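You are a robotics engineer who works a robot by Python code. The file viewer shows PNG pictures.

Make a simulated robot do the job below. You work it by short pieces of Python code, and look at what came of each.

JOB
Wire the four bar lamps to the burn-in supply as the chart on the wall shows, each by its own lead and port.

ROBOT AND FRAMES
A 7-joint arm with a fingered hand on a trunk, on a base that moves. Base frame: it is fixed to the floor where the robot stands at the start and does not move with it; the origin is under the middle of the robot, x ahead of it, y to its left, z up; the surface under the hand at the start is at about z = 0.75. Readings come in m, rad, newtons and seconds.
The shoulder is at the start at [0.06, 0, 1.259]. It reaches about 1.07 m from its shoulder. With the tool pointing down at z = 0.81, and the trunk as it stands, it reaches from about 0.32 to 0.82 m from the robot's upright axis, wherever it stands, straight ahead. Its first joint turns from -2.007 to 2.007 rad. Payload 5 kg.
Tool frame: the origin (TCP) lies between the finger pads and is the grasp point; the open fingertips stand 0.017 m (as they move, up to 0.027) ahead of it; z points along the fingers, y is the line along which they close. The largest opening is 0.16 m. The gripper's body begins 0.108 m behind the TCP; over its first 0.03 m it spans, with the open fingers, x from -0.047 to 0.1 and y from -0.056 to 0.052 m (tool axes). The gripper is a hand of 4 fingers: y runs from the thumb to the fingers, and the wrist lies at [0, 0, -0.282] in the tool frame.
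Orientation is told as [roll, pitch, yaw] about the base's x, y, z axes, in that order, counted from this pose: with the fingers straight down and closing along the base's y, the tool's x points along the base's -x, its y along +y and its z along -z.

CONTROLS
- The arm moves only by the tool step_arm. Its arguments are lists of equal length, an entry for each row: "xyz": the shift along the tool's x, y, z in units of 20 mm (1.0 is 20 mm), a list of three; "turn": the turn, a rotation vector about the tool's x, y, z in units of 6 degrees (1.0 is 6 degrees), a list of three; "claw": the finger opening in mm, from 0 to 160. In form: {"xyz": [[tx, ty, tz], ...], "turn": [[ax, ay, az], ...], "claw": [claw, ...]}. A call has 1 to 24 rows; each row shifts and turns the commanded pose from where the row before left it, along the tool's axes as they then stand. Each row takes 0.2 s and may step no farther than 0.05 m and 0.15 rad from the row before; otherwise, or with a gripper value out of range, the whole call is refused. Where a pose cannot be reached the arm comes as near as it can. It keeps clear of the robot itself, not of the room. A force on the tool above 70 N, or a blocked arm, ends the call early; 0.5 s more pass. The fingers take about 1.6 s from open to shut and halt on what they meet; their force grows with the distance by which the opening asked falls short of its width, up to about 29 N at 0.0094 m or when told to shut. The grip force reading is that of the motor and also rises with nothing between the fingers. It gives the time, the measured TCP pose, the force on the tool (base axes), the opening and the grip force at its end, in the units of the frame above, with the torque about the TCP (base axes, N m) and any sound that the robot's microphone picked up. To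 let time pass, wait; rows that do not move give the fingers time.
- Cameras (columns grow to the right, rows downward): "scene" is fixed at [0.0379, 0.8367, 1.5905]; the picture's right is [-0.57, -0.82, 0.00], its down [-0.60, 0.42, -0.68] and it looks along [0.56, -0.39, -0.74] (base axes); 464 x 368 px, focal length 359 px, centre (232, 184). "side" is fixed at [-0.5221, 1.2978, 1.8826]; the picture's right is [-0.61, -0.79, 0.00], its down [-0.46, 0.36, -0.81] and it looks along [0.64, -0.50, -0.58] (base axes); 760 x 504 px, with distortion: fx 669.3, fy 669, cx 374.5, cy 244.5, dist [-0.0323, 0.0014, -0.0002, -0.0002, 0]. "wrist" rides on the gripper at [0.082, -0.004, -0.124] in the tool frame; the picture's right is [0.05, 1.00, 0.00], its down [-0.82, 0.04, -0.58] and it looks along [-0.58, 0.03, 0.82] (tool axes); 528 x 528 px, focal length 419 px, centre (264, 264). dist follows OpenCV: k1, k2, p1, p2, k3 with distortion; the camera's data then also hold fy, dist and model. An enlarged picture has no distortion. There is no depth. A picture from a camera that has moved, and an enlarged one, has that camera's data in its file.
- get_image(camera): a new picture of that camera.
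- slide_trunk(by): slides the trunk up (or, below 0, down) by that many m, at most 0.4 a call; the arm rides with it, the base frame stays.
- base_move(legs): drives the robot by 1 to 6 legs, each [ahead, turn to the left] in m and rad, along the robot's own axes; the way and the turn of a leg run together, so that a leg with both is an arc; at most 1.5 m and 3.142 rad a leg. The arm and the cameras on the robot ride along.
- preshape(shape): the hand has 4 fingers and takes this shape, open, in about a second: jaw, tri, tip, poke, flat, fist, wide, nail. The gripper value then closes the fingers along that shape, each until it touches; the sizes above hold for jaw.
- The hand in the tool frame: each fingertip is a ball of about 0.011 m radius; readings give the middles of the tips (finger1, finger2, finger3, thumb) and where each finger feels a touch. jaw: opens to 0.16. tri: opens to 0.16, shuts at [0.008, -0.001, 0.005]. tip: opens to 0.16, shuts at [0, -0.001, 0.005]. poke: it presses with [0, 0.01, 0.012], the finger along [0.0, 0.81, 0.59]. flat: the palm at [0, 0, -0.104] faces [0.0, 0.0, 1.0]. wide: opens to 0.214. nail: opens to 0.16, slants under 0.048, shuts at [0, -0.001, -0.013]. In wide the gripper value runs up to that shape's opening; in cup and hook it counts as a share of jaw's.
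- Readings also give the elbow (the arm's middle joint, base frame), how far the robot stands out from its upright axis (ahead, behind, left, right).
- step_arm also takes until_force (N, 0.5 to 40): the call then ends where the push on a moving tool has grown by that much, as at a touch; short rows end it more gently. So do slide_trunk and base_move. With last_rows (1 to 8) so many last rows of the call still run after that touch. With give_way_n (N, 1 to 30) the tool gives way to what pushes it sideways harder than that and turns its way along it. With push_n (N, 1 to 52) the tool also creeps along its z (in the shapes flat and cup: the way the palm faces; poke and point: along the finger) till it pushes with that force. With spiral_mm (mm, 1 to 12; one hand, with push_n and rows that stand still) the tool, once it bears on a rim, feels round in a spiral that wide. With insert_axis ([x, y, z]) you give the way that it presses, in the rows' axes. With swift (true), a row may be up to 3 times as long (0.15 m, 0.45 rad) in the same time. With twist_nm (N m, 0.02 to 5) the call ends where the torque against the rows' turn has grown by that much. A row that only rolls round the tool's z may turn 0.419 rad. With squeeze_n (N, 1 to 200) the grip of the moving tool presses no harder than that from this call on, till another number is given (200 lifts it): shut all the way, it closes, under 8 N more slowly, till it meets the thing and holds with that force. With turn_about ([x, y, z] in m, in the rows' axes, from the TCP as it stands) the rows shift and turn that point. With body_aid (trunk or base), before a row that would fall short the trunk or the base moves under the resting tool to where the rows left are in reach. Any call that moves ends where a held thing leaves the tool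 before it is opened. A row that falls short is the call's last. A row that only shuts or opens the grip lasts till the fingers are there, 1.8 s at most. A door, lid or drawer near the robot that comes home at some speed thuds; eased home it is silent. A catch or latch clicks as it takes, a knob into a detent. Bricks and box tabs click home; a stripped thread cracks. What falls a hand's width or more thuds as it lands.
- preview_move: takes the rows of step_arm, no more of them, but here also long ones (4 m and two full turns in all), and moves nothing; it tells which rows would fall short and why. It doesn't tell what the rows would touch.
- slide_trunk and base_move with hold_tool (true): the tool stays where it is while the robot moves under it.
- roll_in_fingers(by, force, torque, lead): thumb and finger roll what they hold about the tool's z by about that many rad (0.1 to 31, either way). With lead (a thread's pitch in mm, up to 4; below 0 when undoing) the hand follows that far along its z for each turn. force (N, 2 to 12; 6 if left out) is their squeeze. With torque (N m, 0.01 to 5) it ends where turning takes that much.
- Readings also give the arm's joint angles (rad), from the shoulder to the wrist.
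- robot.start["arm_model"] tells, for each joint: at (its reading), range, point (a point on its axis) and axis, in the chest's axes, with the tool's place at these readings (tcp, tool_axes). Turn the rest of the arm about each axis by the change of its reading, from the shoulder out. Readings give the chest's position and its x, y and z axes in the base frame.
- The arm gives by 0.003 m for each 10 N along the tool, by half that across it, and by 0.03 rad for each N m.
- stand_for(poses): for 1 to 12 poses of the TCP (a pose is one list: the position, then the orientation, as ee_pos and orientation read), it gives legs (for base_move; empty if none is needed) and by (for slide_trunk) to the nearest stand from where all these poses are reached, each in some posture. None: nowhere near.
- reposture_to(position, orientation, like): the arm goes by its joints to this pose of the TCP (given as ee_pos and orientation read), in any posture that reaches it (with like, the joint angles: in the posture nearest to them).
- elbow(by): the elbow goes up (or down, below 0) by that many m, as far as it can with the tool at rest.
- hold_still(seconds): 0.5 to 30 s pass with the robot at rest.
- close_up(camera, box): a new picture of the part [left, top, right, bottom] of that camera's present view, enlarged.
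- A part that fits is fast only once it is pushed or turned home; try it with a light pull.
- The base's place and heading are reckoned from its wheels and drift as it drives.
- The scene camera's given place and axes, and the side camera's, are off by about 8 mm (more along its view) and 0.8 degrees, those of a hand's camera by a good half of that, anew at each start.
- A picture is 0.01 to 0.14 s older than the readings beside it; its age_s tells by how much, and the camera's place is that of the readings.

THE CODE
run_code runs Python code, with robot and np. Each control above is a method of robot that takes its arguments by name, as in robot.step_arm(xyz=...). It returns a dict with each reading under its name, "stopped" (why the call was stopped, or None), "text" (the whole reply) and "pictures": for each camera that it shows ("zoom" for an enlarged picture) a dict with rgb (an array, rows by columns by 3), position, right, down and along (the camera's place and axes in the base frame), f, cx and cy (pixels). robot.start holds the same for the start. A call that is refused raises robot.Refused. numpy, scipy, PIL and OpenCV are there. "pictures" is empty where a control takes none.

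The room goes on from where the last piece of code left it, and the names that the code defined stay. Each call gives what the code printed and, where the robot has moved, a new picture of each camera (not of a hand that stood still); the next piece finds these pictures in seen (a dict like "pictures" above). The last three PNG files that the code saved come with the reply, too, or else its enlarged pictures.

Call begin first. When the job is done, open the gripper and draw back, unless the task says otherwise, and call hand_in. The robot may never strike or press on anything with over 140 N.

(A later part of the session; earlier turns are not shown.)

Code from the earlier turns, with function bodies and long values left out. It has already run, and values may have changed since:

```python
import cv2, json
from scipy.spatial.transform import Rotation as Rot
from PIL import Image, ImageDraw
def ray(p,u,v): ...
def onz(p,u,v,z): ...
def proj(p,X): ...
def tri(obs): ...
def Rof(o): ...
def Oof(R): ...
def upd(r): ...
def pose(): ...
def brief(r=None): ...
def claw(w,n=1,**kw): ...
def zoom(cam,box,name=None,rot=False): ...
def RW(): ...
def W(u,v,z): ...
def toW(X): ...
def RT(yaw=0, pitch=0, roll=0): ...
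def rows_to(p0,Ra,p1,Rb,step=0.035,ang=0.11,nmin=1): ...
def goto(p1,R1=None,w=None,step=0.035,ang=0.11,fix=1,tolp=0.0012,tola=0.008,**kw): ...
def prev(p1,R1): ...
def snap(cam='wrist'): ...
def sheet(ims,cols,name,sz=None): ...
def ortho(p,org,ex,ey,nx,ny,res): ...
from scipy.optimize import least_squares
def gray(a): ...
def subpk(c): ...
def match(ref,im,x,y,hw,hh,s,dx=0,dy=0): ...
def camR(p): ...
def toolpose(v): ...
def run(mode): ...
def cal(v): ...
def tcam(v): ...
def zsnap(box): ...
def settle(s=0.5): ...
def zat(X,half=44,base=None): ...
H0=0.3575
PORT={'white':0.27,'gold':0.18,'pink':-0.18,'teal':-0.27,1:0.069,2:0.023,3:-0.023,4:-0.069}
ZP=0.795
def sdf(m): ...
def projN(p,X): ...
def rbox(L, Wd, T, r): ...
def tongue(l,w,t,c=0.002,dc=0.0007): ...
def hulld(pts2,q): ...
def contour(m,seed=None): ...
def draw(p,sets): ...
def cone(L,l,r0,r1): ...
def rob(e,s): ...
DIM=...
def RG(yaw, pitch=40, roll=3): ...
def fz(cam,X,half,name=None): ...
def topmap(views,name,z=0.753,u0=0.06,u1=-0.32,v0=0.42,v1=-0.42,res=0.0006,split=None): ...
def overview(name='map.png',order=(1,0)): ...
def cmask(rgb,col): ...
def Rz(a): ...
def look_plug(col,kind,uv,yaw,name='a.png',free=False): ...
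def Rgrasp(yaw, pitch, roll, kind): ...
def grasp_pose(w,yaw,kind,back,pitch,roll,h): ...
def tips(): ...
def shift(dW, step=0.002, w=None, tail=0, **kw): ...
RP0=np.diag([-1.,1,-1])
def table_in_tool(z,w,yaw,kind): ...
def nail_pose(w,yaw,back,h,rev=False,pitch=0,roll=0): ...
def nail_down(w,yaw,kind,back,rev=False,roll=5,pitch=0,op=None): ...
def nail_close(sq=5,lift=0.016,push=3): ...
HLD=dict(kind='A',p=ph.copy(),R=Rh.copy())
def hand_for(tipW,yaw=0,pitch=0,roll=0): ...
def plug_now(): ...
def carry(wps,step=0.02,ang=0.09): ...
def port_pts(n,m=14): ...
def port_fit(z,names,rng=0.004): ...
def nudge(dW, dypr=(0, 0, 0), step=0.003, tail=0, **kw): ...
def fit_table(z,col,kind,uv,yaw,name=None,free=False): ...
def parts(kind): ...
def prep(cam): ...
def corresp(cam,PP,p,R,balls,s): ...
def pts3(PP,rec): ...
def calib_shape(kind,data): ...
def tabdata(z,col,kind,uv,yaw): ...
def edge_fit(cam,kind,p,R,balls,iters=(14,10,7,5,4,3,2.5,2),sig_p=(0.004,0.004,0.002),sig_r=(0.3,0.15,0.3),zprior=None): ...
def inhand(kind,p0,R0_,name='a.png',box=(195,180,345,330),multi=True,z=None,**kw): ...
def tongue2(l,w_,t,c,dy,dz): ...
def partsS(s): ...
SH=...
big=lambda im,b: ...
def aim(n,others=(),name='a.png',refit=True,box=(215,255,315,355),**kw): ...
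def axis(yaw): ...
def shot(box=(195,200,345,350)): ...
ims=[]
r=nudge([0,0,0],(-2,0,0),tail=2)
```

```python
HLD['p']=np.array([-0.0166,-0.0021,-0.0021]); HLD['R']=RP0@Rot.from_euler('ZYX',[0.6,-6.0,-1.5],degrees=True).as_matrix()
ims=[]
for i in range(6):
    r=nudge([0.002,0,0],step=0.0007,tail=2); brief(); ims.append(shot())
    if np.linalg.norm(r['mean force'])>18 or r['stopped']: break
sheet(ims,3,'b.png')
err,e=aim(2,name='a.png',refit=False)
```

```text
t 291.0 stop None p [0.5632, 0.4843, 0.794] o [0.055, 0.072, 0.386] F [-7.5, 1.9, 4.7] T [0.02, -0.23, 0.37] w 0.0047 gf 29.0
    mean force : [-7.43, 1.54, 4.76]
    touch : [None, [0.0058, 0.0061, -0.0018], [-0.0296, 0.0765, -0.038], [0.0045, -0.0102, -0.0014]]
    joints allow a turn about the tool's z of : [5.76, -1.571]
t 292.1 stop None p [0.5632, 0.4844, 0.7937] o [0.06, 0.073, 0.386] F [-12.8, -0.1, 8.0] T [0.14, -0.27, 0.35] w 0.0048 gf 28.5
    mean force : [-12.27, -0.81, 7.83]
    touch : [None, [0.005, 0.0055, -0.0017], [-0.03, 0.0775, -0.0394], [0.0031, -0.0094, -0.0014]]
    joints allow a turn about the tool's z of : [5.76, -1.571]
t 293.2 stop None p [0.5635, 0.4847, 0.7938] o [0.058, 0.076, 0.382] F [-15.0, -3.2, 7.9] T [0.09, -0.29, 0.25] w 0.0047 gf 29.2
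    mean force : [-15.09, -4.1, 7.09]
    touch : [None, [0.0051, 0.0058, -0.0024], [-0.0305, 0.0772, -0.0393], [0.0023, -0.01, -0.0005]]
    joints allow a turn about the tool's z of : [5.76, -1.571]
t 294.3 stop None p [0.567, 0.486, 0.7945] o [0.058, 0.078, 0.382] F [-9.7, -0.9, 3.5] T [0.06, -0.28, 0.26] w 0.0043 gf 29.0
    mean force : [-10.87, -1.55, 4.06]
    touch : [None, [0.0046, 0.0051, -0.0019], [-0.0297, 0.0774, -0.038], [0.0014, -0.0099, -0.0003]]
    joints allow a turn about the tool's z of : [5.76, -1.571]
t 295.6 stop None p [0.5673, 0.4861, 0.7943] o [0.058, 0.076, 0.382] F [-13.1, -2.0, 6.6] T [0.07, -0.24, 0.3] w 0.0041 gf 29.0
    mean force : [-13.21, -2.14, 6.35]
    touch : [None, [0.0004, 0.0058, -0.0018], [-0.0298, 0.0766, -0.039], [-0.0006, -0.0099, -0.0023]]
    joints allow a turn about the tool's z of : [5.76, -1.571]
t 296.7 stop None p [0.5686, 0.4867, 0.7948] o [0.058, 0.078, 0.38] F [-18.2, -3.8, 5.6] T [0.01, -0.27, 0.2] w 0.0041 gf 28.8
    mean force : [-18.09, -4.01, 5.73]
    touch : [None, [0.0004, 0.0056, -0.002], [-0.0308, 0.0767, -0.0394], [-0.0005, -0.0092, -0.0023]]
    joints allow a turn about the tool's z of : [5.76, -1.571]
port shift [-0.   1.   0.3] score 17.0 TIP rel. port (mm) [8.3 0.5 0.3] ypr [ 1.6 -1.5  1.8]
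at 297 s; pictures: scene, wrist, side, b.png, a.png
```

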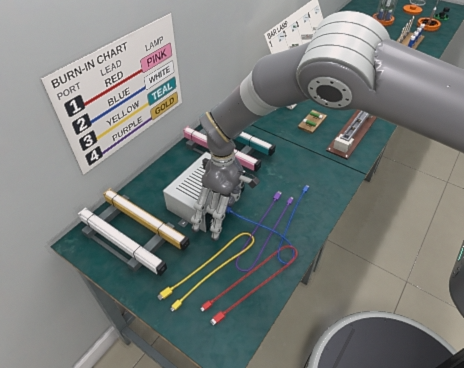

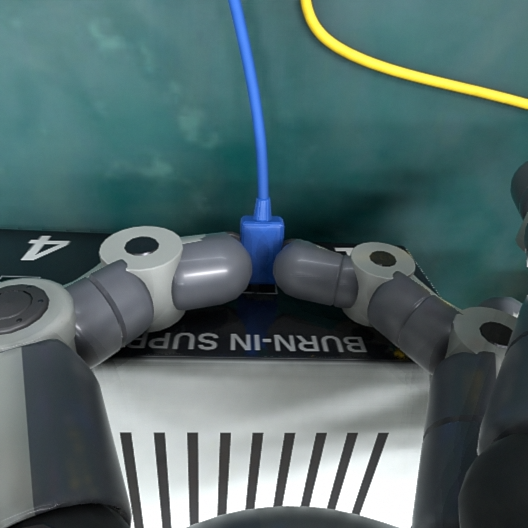

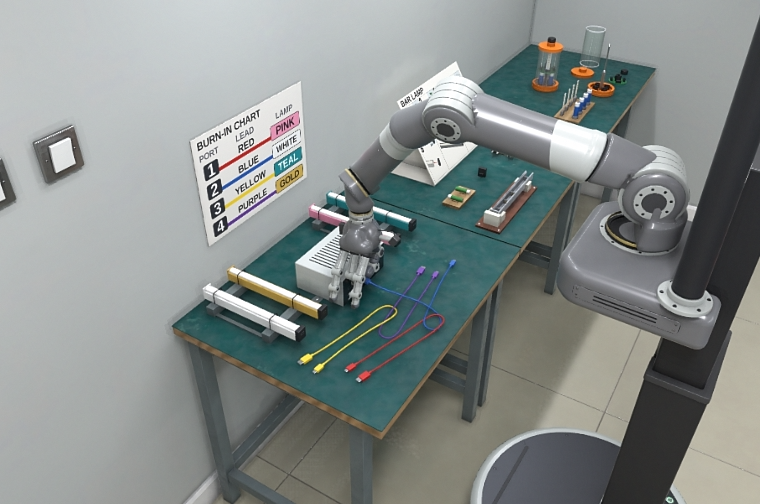

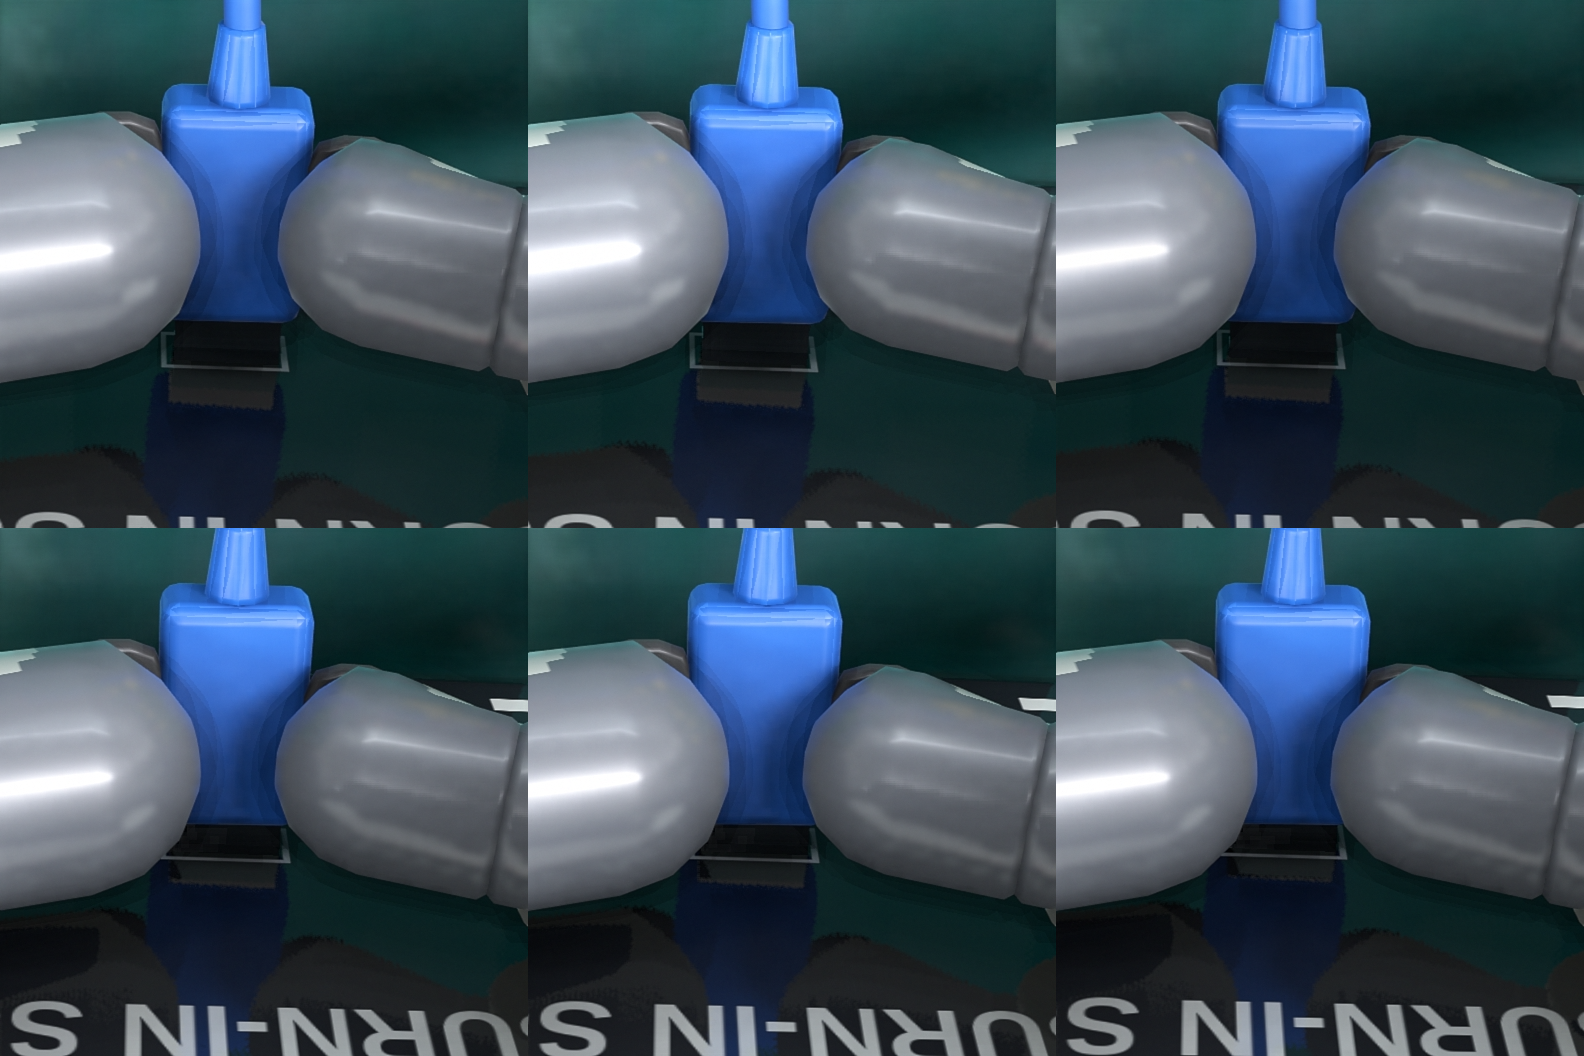

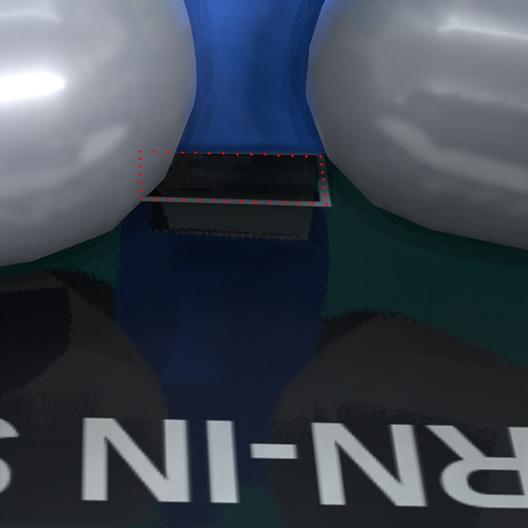

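```python
r=nudge([-0.006,0,0.001],step=0.001,tail=2); brief(); ims=[shot()]
r=claw(22,4); brief(); ims.append(shot())
r=shift([0,0,0.004],0.002,tail=1); r=shift([-0.015,0,0.02],0.004,tail=1); brief()
settle(); b=cal(snap()); z=zat(W(-0.015,0.023,0.795),60,b); ims.append(z['rgb'])
sheet(ims,3,'b.png')
fz('side',W(-0.02,0.023,0.795),42,'c.png')
```

```text
t 299.1 stop None p [0.5685, 0.4867, 0.7951] o [0.057, 0.078, 0.379] F [-2.7, 3.4, -0.1] T [-0.01, -0.07, 0.18] w 0.004 gf 29.0
    mean force : [-3.45, 2.37, -0.38]
    touch : [None, [-0.0004, 0.0057, -0.0011], [-0.0308, 0.0771, -0.0386], [-0.0015, -0.01, -0.0009]]
    joints allow a turn about the tool's z of : [5.76, -1.571]
t 301.3 stop None p [0.5685, 0.4865, 0.795] o [0.057, 0.079, 0.379] F [-0.9, -0.7, 0.3] T [0.0, -0.02, -0.05] w 0.0244 gf 0.2
    mean force : [-0.78, 0.31, 0.53]
    touch : [None, None, None, [-0.0131, -0.0628, -0.0448]]
    joints allow a turn about the tool's z of : [5.76, -1.571]
t 303.9 stop None p [0.556, 0.4812, 0.8195] o [0.056, 0.075, 0.37] F [-0.5, -0.3, -0.3] T [-0.01, -0.01, 0.01] w 0.0226 gf 0.1
    joints allow a turn about the tool's z of : [5.76, -1.571]
at 304 s; pictures: scene, wrist, side, b.png, c.png
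```

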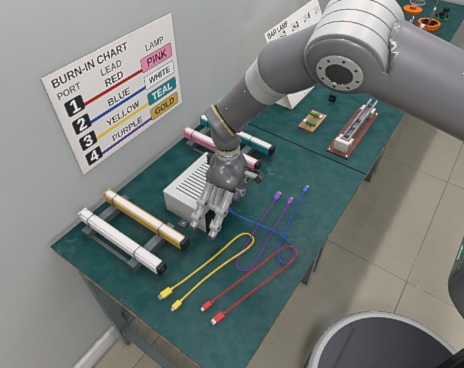

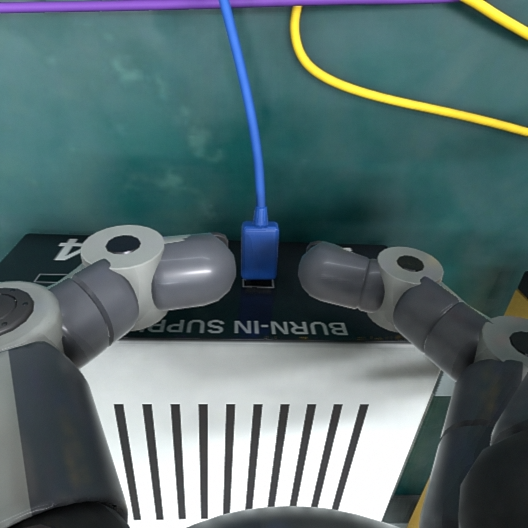

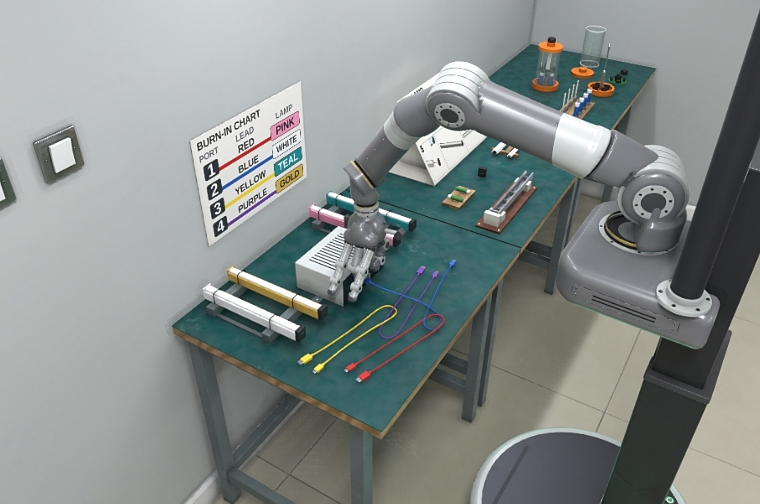

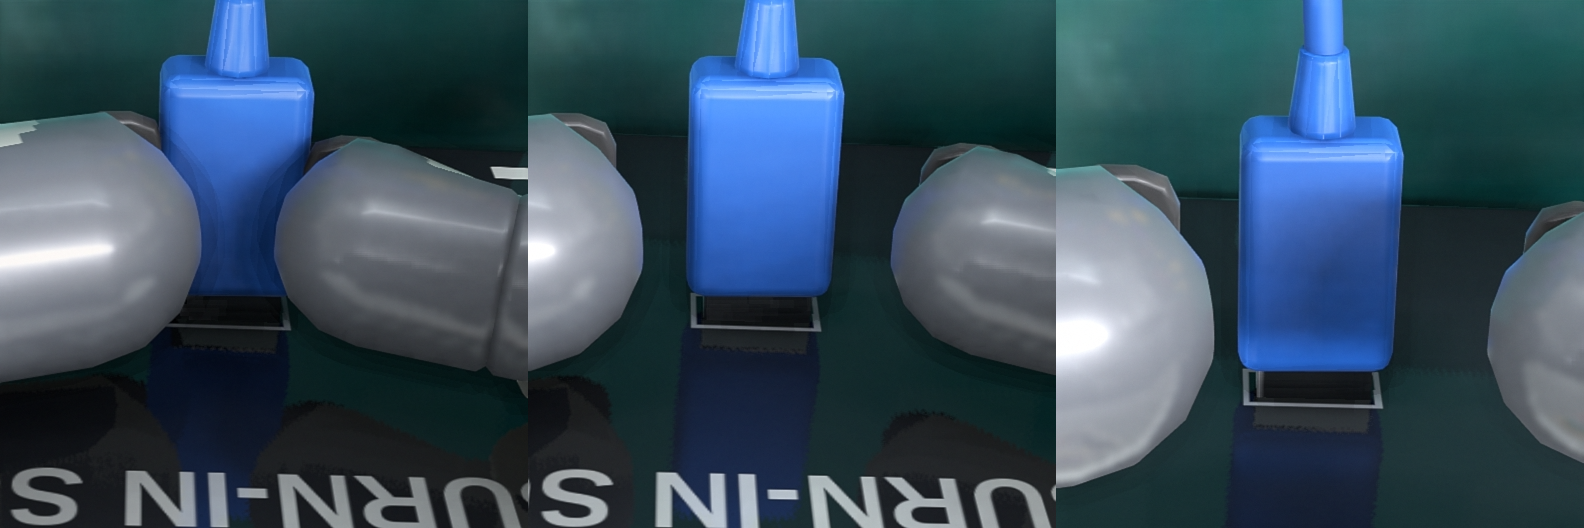

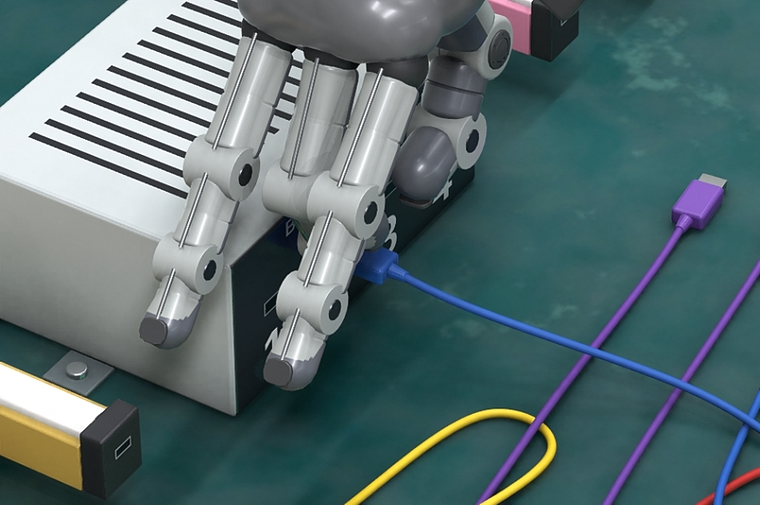

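```python
def seated(n,col,kind,gap0=0.003,name='a.png'):
    # pose of a plug standing in a port, from the present wrist view
    settle(); b=cal(snap()); X=W(-0.014,PORT[n],ZP); half=max(44,int(0.028*419/np.linalg.norm(X-b['position']))); z=zat(X,half,b)
    d,s=port_fit(z,[n],rng=0.003); z['position']=z['position']-RW()@d
    PP=partsS(SH[kind]); best=None
    for g0 in (0.0005,0.0025,0.005):
        x=np.array([-g0,0,0,0,0.])
        def PR(x):
            R=Rot.from_euler('ZYX',[H0+x[3],x[4],0]).as_matrix(); return W(0,PORT[n]+x[1],ZP+x[2])+R@[x[0],0,0],R
        for s_ in (12,8,5,3,2.5):
            p,R=PR(x); rec,tgt,wg=corresp(z,PP,p,R,[],s_); wg=wg*(rec[:,0]<2); X3=pts3(PP,rec)
            def f(y):
                p,R=PR(y); e=((projN(z,X3@R.T+p)-tgt)*rec[:,4:6]).sum(1)
                return np.r_[wg*rob(e,max(0.7,s_/3.5))/max(1.2,s_/3),y[1]/0.0003,y[2]/0.00005,y[3]/0.05,y[4]/0.01]
            so=least_squares(f,x,x_scale=[.001]*3+[.03]*2); x=so.x
        p,R=PR(x); e=((projN(z,X3@R.T+p)-tgt)*rec[:,4:6]).sum(1); c=-np.sum((wg>0.3)*np.exp(-e**2))
        if best is None or c<best[0]: best=(c,x)
    x=best[1]; p,R=PR(x); im=draw(z,[(PP[k]@R.T+p,(0,255,0)) for k in 'BK'])
    for q in projN(z,port_pts(n)): cv2.circle(im,(int(q[0]),int(q[1])),1,(255,0,0),-1)
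    sheet([z['rgb'],im],2,name); print('port',n,'gap %.1f mm'%(-x[0]*1000),'dv,dz',np.round(x[1:3]*1000,1),'yaw,pitch',np.round(np.degrees(x[3:]),1),'port shift',np.round(d*1000,1),'score %.0f'%s)
    return -x[0],d
gap,d=seated(2,'blue','A')
def push_pose(n,kind,behind,dz=0,pitch=25):
    R=Rgrasp(0,pitch,-2.5*0,kind); c=W(-behind,PORT[n],ZP+dz)
    return c-R@np.array([0,0,0.005]),R
r=shift([-0.02,0,0.03],0.01)
p,R=push_pose(2,'A',0.05,0.06); goto(p,R,fix=0); upd(robot.preshape(shape='tip')); claw(14,2)
p,R=push_pose(2,'A',DIM['A']['L']+gap+0.016,0.02); goto(p,R,step=0.015); brief(); print(tips())
Image.fromarray(shot((175,170,355,350))).save('b.png')
```

```text
port 2 gap 4.0 mm dv,dz [ 0.1 -0. ] yaw,pitch [ 1.6 -1.8] port shift [-0.2  0.2  0.8] score 33
t 313.6 stop None p [0.5413, 0.4743, 0.8219] o [0.002, -0.437, 0.378] F [0.1, -0.7, -0.8] T [-0.01, 0.0, 0.02] w 0.0135 gf 0.0
    joints allow a turn about the tool's z of : [6.109, -3.84]
[[-0.0839  0.1476  0.8234]
 [-0.0445  0.0403  0.8149]
 [-0.028   0.1468  0.8463]
 [-0.0447  0.0024  0.8182]]
at 314 s; pictures: scene, wrist, side, a.png, b.png
```

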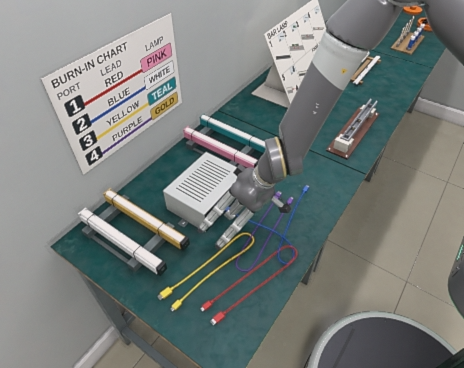

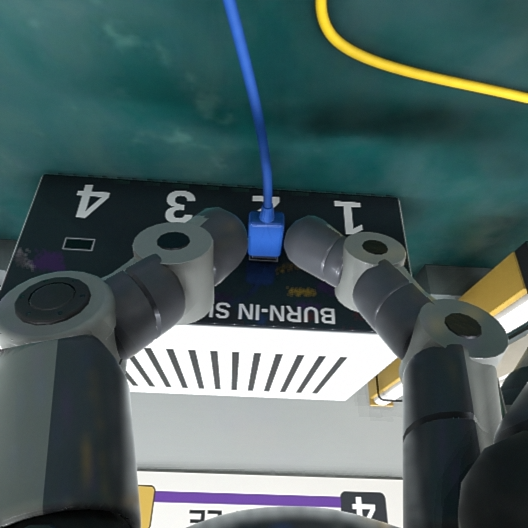

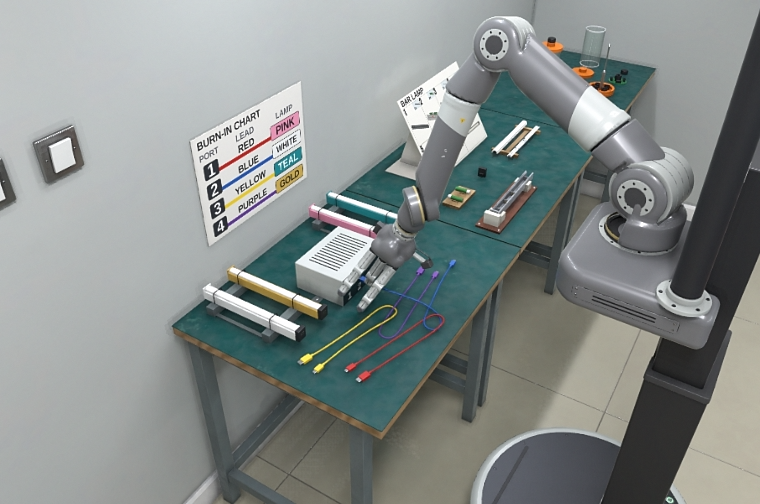

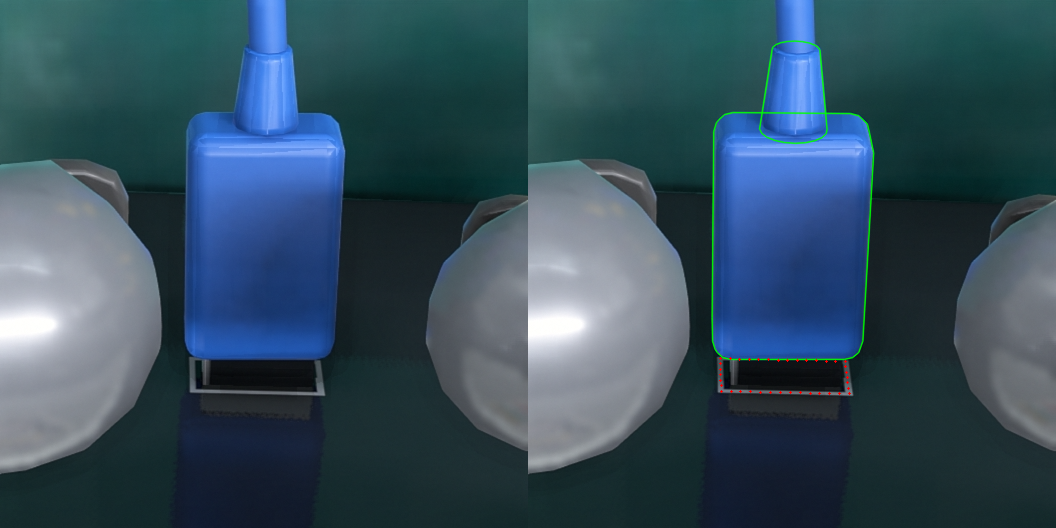

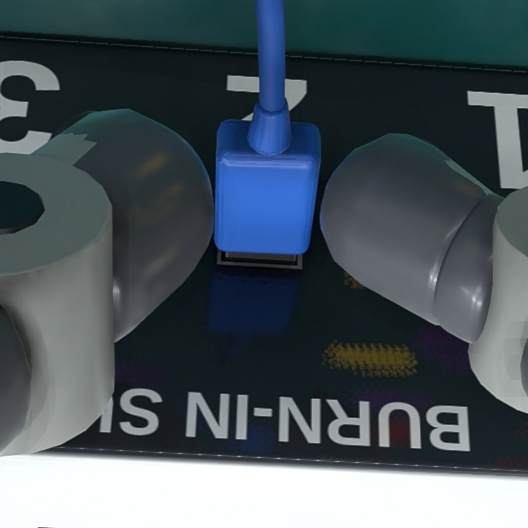

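```python
def push_pose(n,kind,behind,dz=0,pitch=25):
    R=RG(1.5,pitch,3.0); c=W(-behind,PORT[n],ZP+dz)
    return c-R@np.array([0,0,0.005]),R
p,R=push_pose(2,'A',DIM['A']['L']+gap+0.016,0.0); r=goto(p,R,step=0.005,fix=2,tolp=0.0009); brief(); print(tips())
r=claw(5.5,3); brief(); ims=[shot((175,170,355,350))]
r=shift([0.012,0,0],0.0007,until_force=3); brief(); print(tips()); ims.append(shot((175,170,355,350)))
for i in range(7):
    r=shift([0.002,0,0],0.0007,tail=2); brief(); ims.append(shot((175,170,355,350)))
    if np.linalg.norm(r['mean force'])>22 or r['stopped']: break
sheet(ims,3,'b.png')
```

```text
t 316.0 stop None p [0.5398, 0.4738, 0.7996] o [0.055, -0.435, 0.358] F [-0.8, 0.3, 1.0] T [-0.01, 0.03, 0.02] w 0.0135 gf 0.0
    joints allow a turn about the tool's z of : [5.411, -3.665]
[[-0.0858  0.1474  0.8072]
 [-0.0461  0.0407  0.7934]
 [-0.0298  0.1456  0.8298]
 [-0.0463  0.0027  0.7949]]
t 317.5 stop None p [0.5398, 0.4738, 0.7998] o [0.055, -0.435, 0.358] F [-1.1, -0.9, 0.1] T [-0.04, 0.0, -0.02] w 0.0041 gf 1.7
    mean force : [0.19, 0.03, 0.14]
    joints allow a turn about the tool's z of : [5.411, -3.665]
t 320.5 stop stopped in row 12: the force on the tool changed by as much as was asked; the commanded pose now lies on the row's line, as far along as the tool got p [0.5455, 0.4762, 0.7986] o [0.061, -0.434, 0.362] F [-1.3, -0.7, -0.5] T [0.0, 0.01, -0.02] w 0.0032 gf 0.8
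    touch : [None, [-0.0024, 0.0009, 0.008], None, [-0.0065, -0.0058, 0.0092]]
    joints allow a turn about the tool's z of : [5.585, -3.665]
    stopped in row 12 : the force on the tool changed by as much as was asked; the commanded pose now lies on the row's line, as far along as the tool got
[[-0.0774  0.1437  0.8031]
 [-0.0411  0.0334  0.7936]
 [-0.0235  0.1452  0.8301]
 [-0.0403  0.0085  0.7942]]
t 321.5 stop None p [0.5458, 0.4767, 0.7985] o [0.062, -0.432, 0.362] F [-3.4, -1.1, 0.4] T [-0.03, 0.03, -0.01] w 0.0032 gf 0.5
    mean force : [-3.05, -2.21, 0.35]
    touch : [None, [-0.0033, 0.0027, 0.0081], None, [-0.007, -0.0071, 0.0071]]
    joints allow a turn about the tool's z of : [5.585, -3.84]
t 323.6 stop None p [0.5462, 0.4774, 0.7972] o [0.062, -0.43, 0.36] F [-5.3, -3.7, 0.3] T [-0.02, 0.02, -0.07] w 0.0033 gf 0.8
    mean force : [-6.51, -3.3, -0.09]
    touch : [None, [-0.0056, 0.004, 0.0085], None, [-0.0089, -0.0089, 0.0069]]
    joints allow a turn about the tool's z of : [5.585, -3.84]
t 324.7 stop None p [0.548, 0.4771, 0.7981] o [0.062, -0.43, 0.358] F [-7.4, -3.6, -0.4] T [0.01, 0.04, -0.07] w 0.0034 gf 0.6
    mean force : [-8.03, -4.26, 0.75]
    touch : [None, [-0.0057, 0.0052, 0.0075], None, [-0.0087, -0.0087, 0.0068]]
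    joints allow a turn about the tool's z of : [5.76, -3.84]
t 325.9 stop None p [0.5484, 0.4783, 0.7973] o [0.062, -0.427, 0.359] F [-7.8, -5.0, 1.6] T [-0.03, 0.03, -0.07] w 0.0037 gf 0.3
    mean force : [-8.63, -4.18, 0.88]
    touch : [None, [-0.0043, 0.0052, 0.0077], None, [-0.0084, -0.009, 0.0063]]
    joints allow a turn about the tool's z of : [5.76, -3.84]
t 327.9 stop None p [0.5488, 0.4789, 0.7968] o [0.062, -0.426, 0.359] F [-8.3, -5.0, 0.5] T [-0.02, 0.04, -0.03] w 0.0035 gf 0.7
    mean force : [-8.39, -4.87, 0.71]
    touch : [None, [-0.0061, 0.0043, 0.0083], None, [-0.0086, -0.009, 0.0065]]
    joints allow a turn about the tool's z of : [5.76, -3.84]
    heard : snap
t 329.0 stop None p [0.5489, 0.4784, 0.7978] o [0.062, -0.426, 0.359] F [-9.4, -5.9, 0.2] T [-0.02, 0.07, -0.04] w 0.0035 gf 0.3
    mean force : [-9.98, -5.04, 0.94]
    touch : [None, [-0.0057, 0.005, 0.0075], None, [-0.0085, -0.0086, 0.007]]
    joints allow a turn about the tool's z of : [5.76, -3.84]
t 330.1 stop None p [0.5526, 0.4796, 0.7968] o [0.062, -0.425, 0.358] F [-12.6, -6.6, 1.4] T [-0.02, 0.05, -0.12] w 0.0035 gf 0.3
    mean force : [-12.86, -7.02, 1.14]
    touch : [None, [-0.0063, 0.0057, 0.0081], None, [-0.0087, -0.0084, 0.0067]]
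    joints allow a turn about the tool's z of : [5.934, -3.84]
at 330 s; pictures: scene, wrist, side, b.png
```

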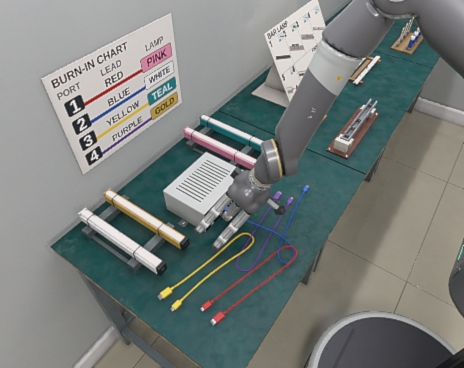

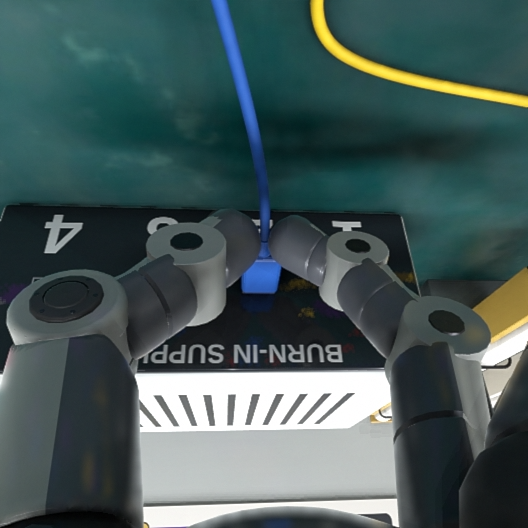

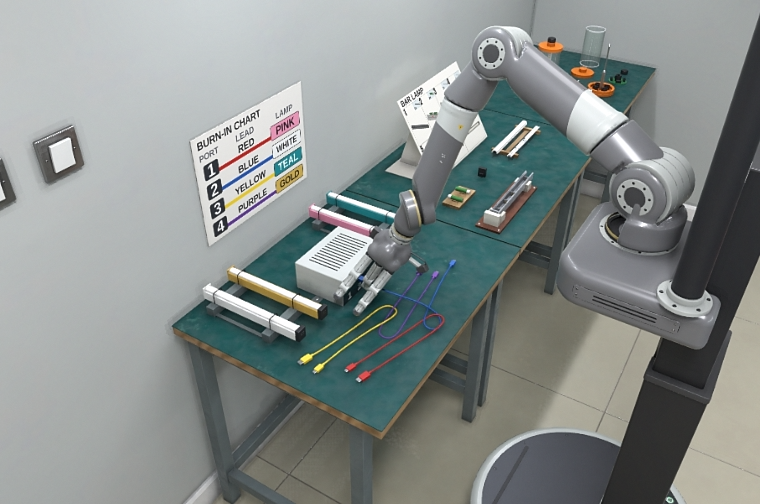

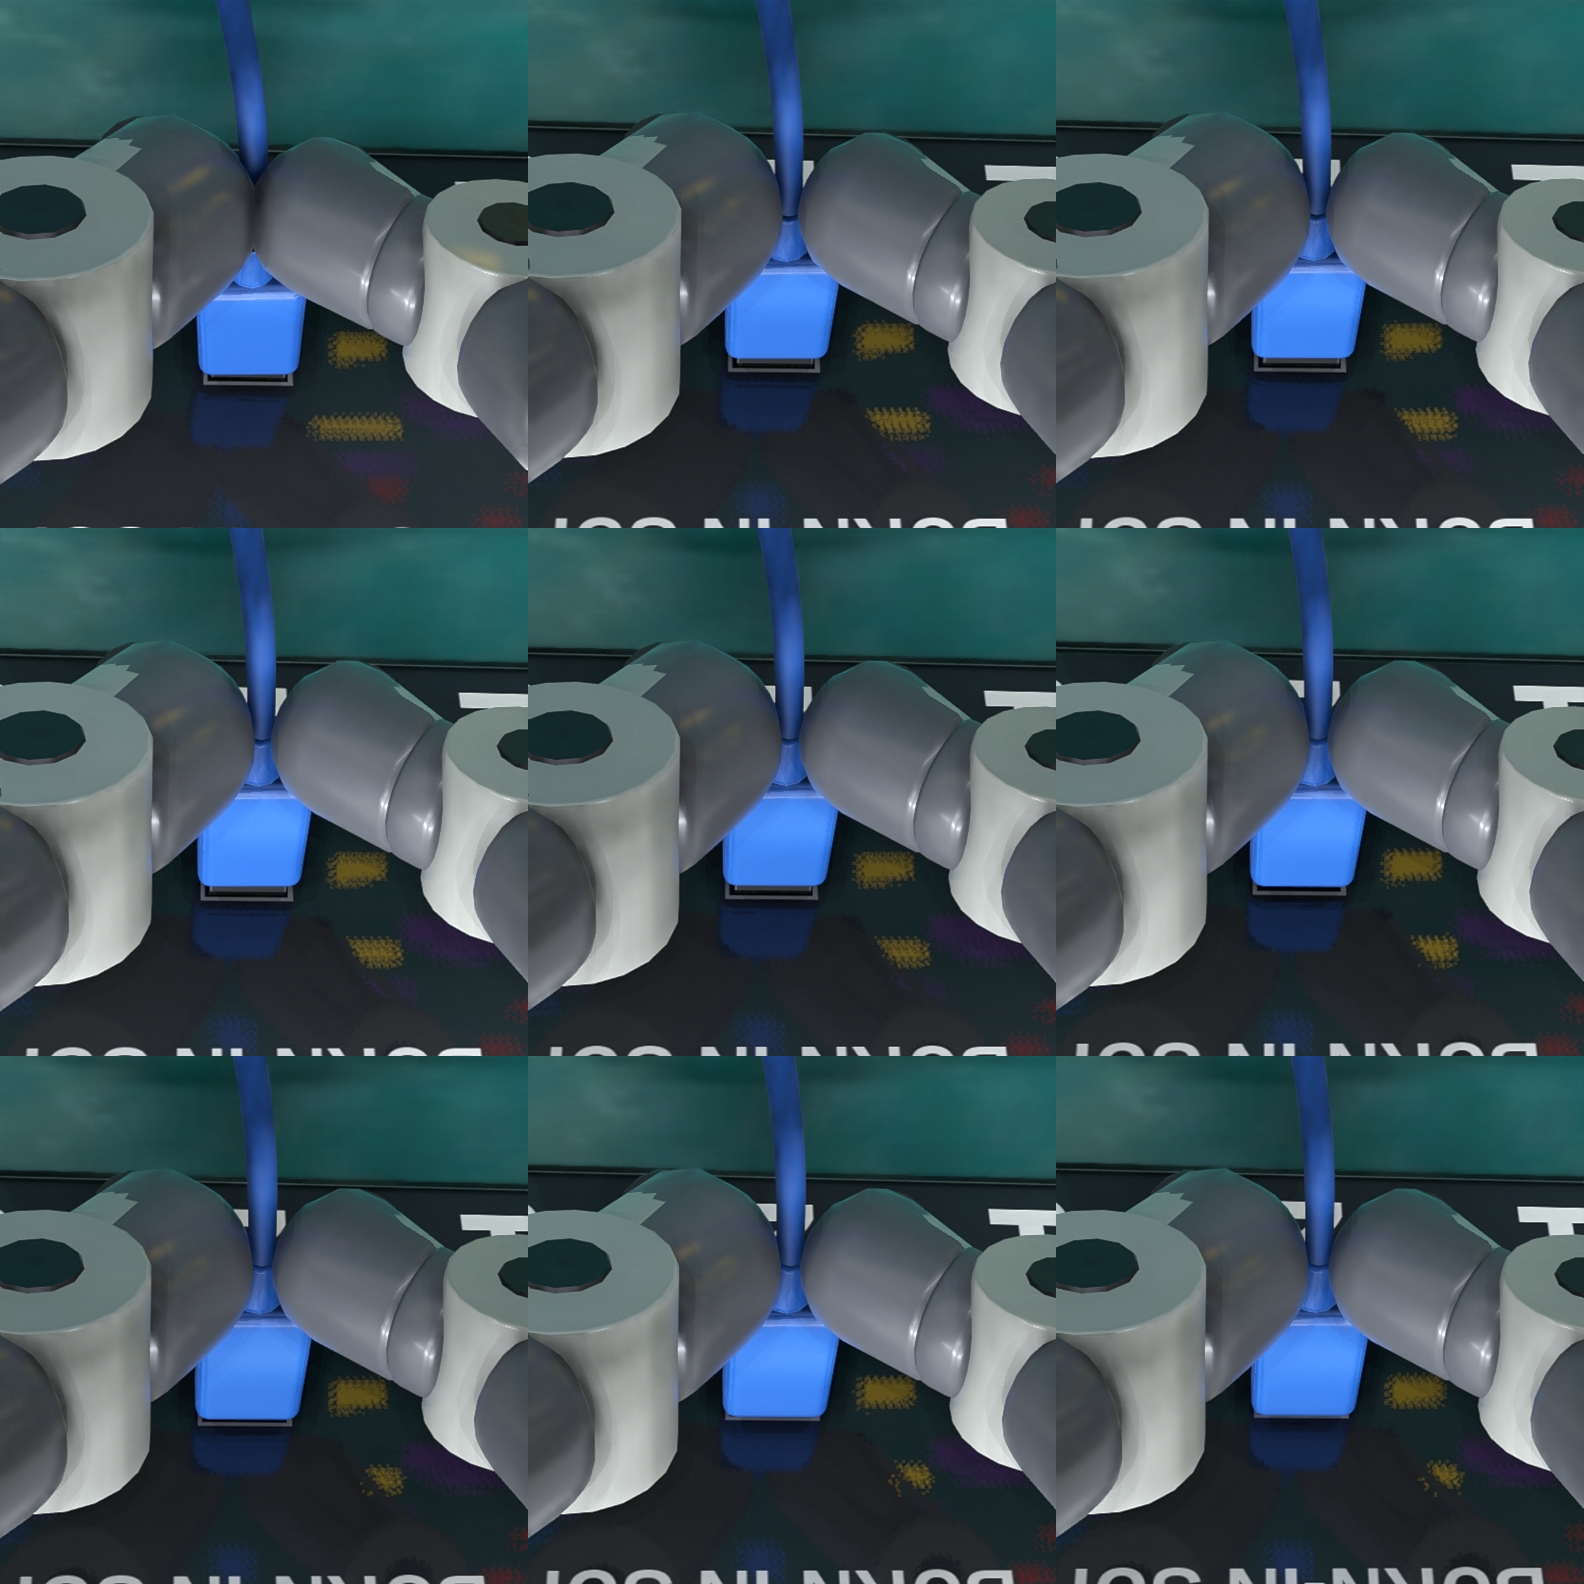

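```python
r=shift([0.002,0,0],0.0007,tail=2); brief()
r=shift([-0.008,0,0],0.002,tail=1); brief()
r=claw(20,3); r=shift([-0.004,0,0.03],0.005); 
r=goto(W(-0.03,0.023,0.85),RG(0,-5,0),w=40,fix=0); brief()
gap,d=seated(2,'blue','A')
OV=overview(order=(0,1))
```

```text
t 331.3 stop None p [0.5528, 0.4799, 0.7973] o [0.062, -0.423, 0.358] F [-14.8, -8.7, 2.3] T [-0.03, 0.02, -0.13] w 0.004 gf 0.8
    mean force : [-14.66, -8.53, 1.46]
    touch : [None, [-0.0065, 0.0056, 0.0076], None, [-0.0076, -0.0088, 0.0079]]
    joints allow a turn about the tool's z of : [5.934, -3.84]
t 332.4 stop None p [0.5515, 0.4797, 0.7986] o [0.062, -0.43, 0.361] F [-4.7, -2.8, 0.5] T [-0.01, 0.02, -0.01] w 0.0037 gf 0.4
    touch : [None, [-0.0068, 0.0049, 0.0081], None, [-0.0079, -0.0088, 0.0069]]
    joints allow a turn about the tool's z of : [5.76, -3.84]
t 338.2 stop None p [0.56, 0.4796, 0.8512] o [-0.001, 0.085, 0.354] F [0.2, -0.2, 0.2] T [-0.01, -0.02, 0.03] w 0.0404 gf 0.1
    joints allow a turn about the tool's z of : [5.76, -1.571]
port 2 gap 0.1 mm dv,dz [0.3 0. ] yaw,pitch [-0.1 -0.9] port shift [-0.   0.1  0.3] score 6
at 344 s; pictures: scene, wrist, side, a.png, map.png
```

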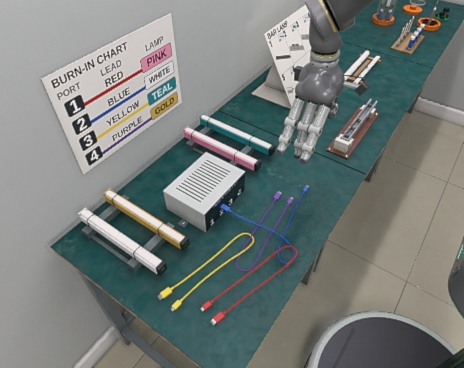

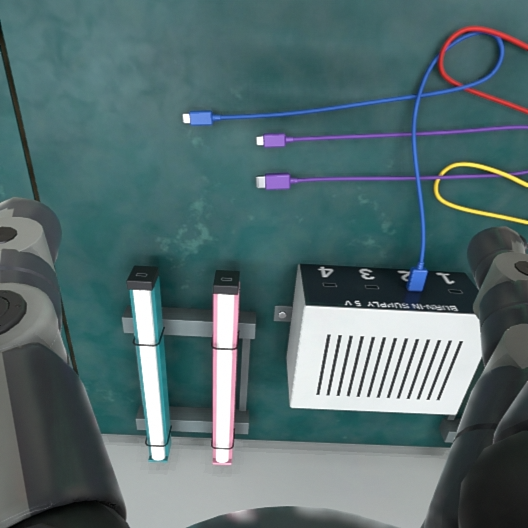

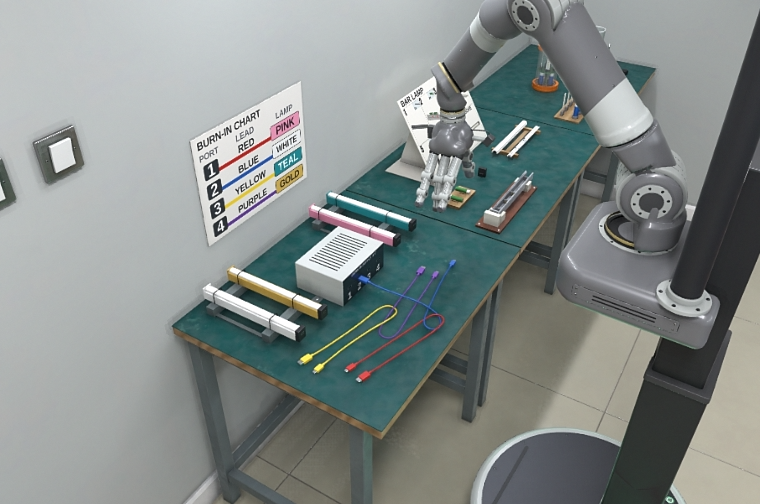

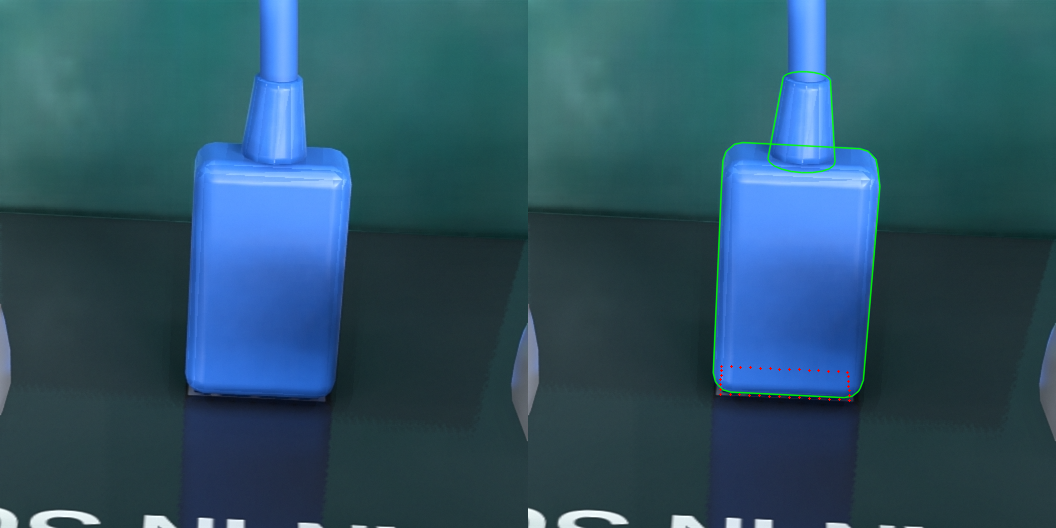

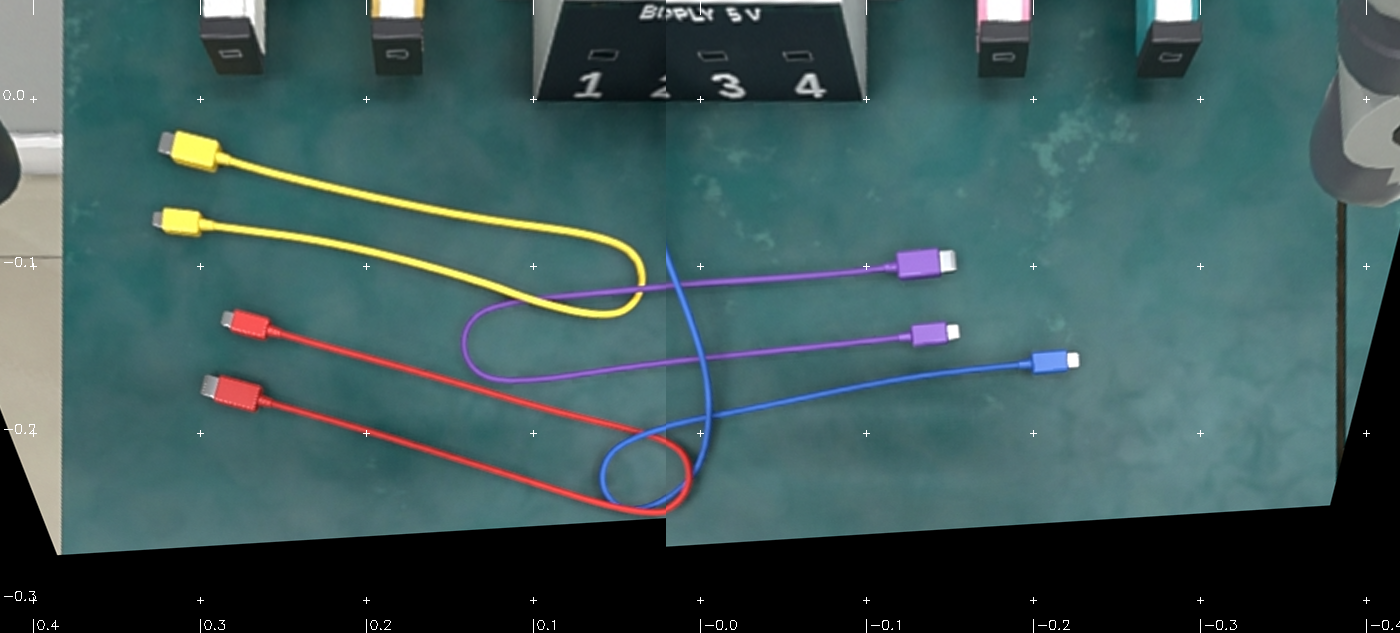

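```python
goto(W(-0.13,-0.13,0.93),RT(0,0),fix=0,step=0.045)
upd(robot.preshape(shape='nail')); claw(26,2)
for y in (-90,-180,-264):
    r=goto(W(-0.10,-0.125,0.90),RT(y,0),fix=0,ang=0.14); print(y,r['stopped'],r['orientation'],r['joint angles'],r['elbow'])
    if r['stopped']: break
r=goto(W(-0.10,-0.125,0.87),RT(-264,0)); brief(); print(tips())
w,yw,_=look_plug('purple','A',(-0.098,-0.144),-84)
```

```text
-90 None [0.0, 0.002, -1.216] [-0.422, 1.038, -0.838, 1.792, 0.791, 0.972, -1.237] [0.2795, 0.4629, 1.4319]
-180 None [0.001, 0.003, -2.784] [-0.604, 1.267, -1.127, 1.799, 0.991, 1.276, 0.117] [0.2586, 0.5287, 1.3574]
-264 None [0.004, 0.003, 2.034] [-0.679, 1.471, -1.319, 1.796, 1.066, 1.55, 1.456] [0.2422, 0.5533, 1.2851]
t 358.1 stop None p [0.5434, 0.3173, 0.8696] o [-0.001, -0.002, 2.028] F [0.3, -0.3, -0.6] T [0.0, 0.01, 0.0] w 0.0259 gf 0.0
    joints allow a turn about the tool's z of : [1.571, -6.283]
[[-0.2216 -0.1663  0.884 ]
 [-0.1232 -0.127   0.8819]
 [-0.2271 -0.1075  0.8847]
 [-0.0741 -0.1222  0.884 ]]
purple A front at [-0.097  -0.1435  0.7544] yaw -84.6 tilt [-0.  0.] inliers 238 / 293
at 359 s; pictures: scene, wrist, side, a.png
```

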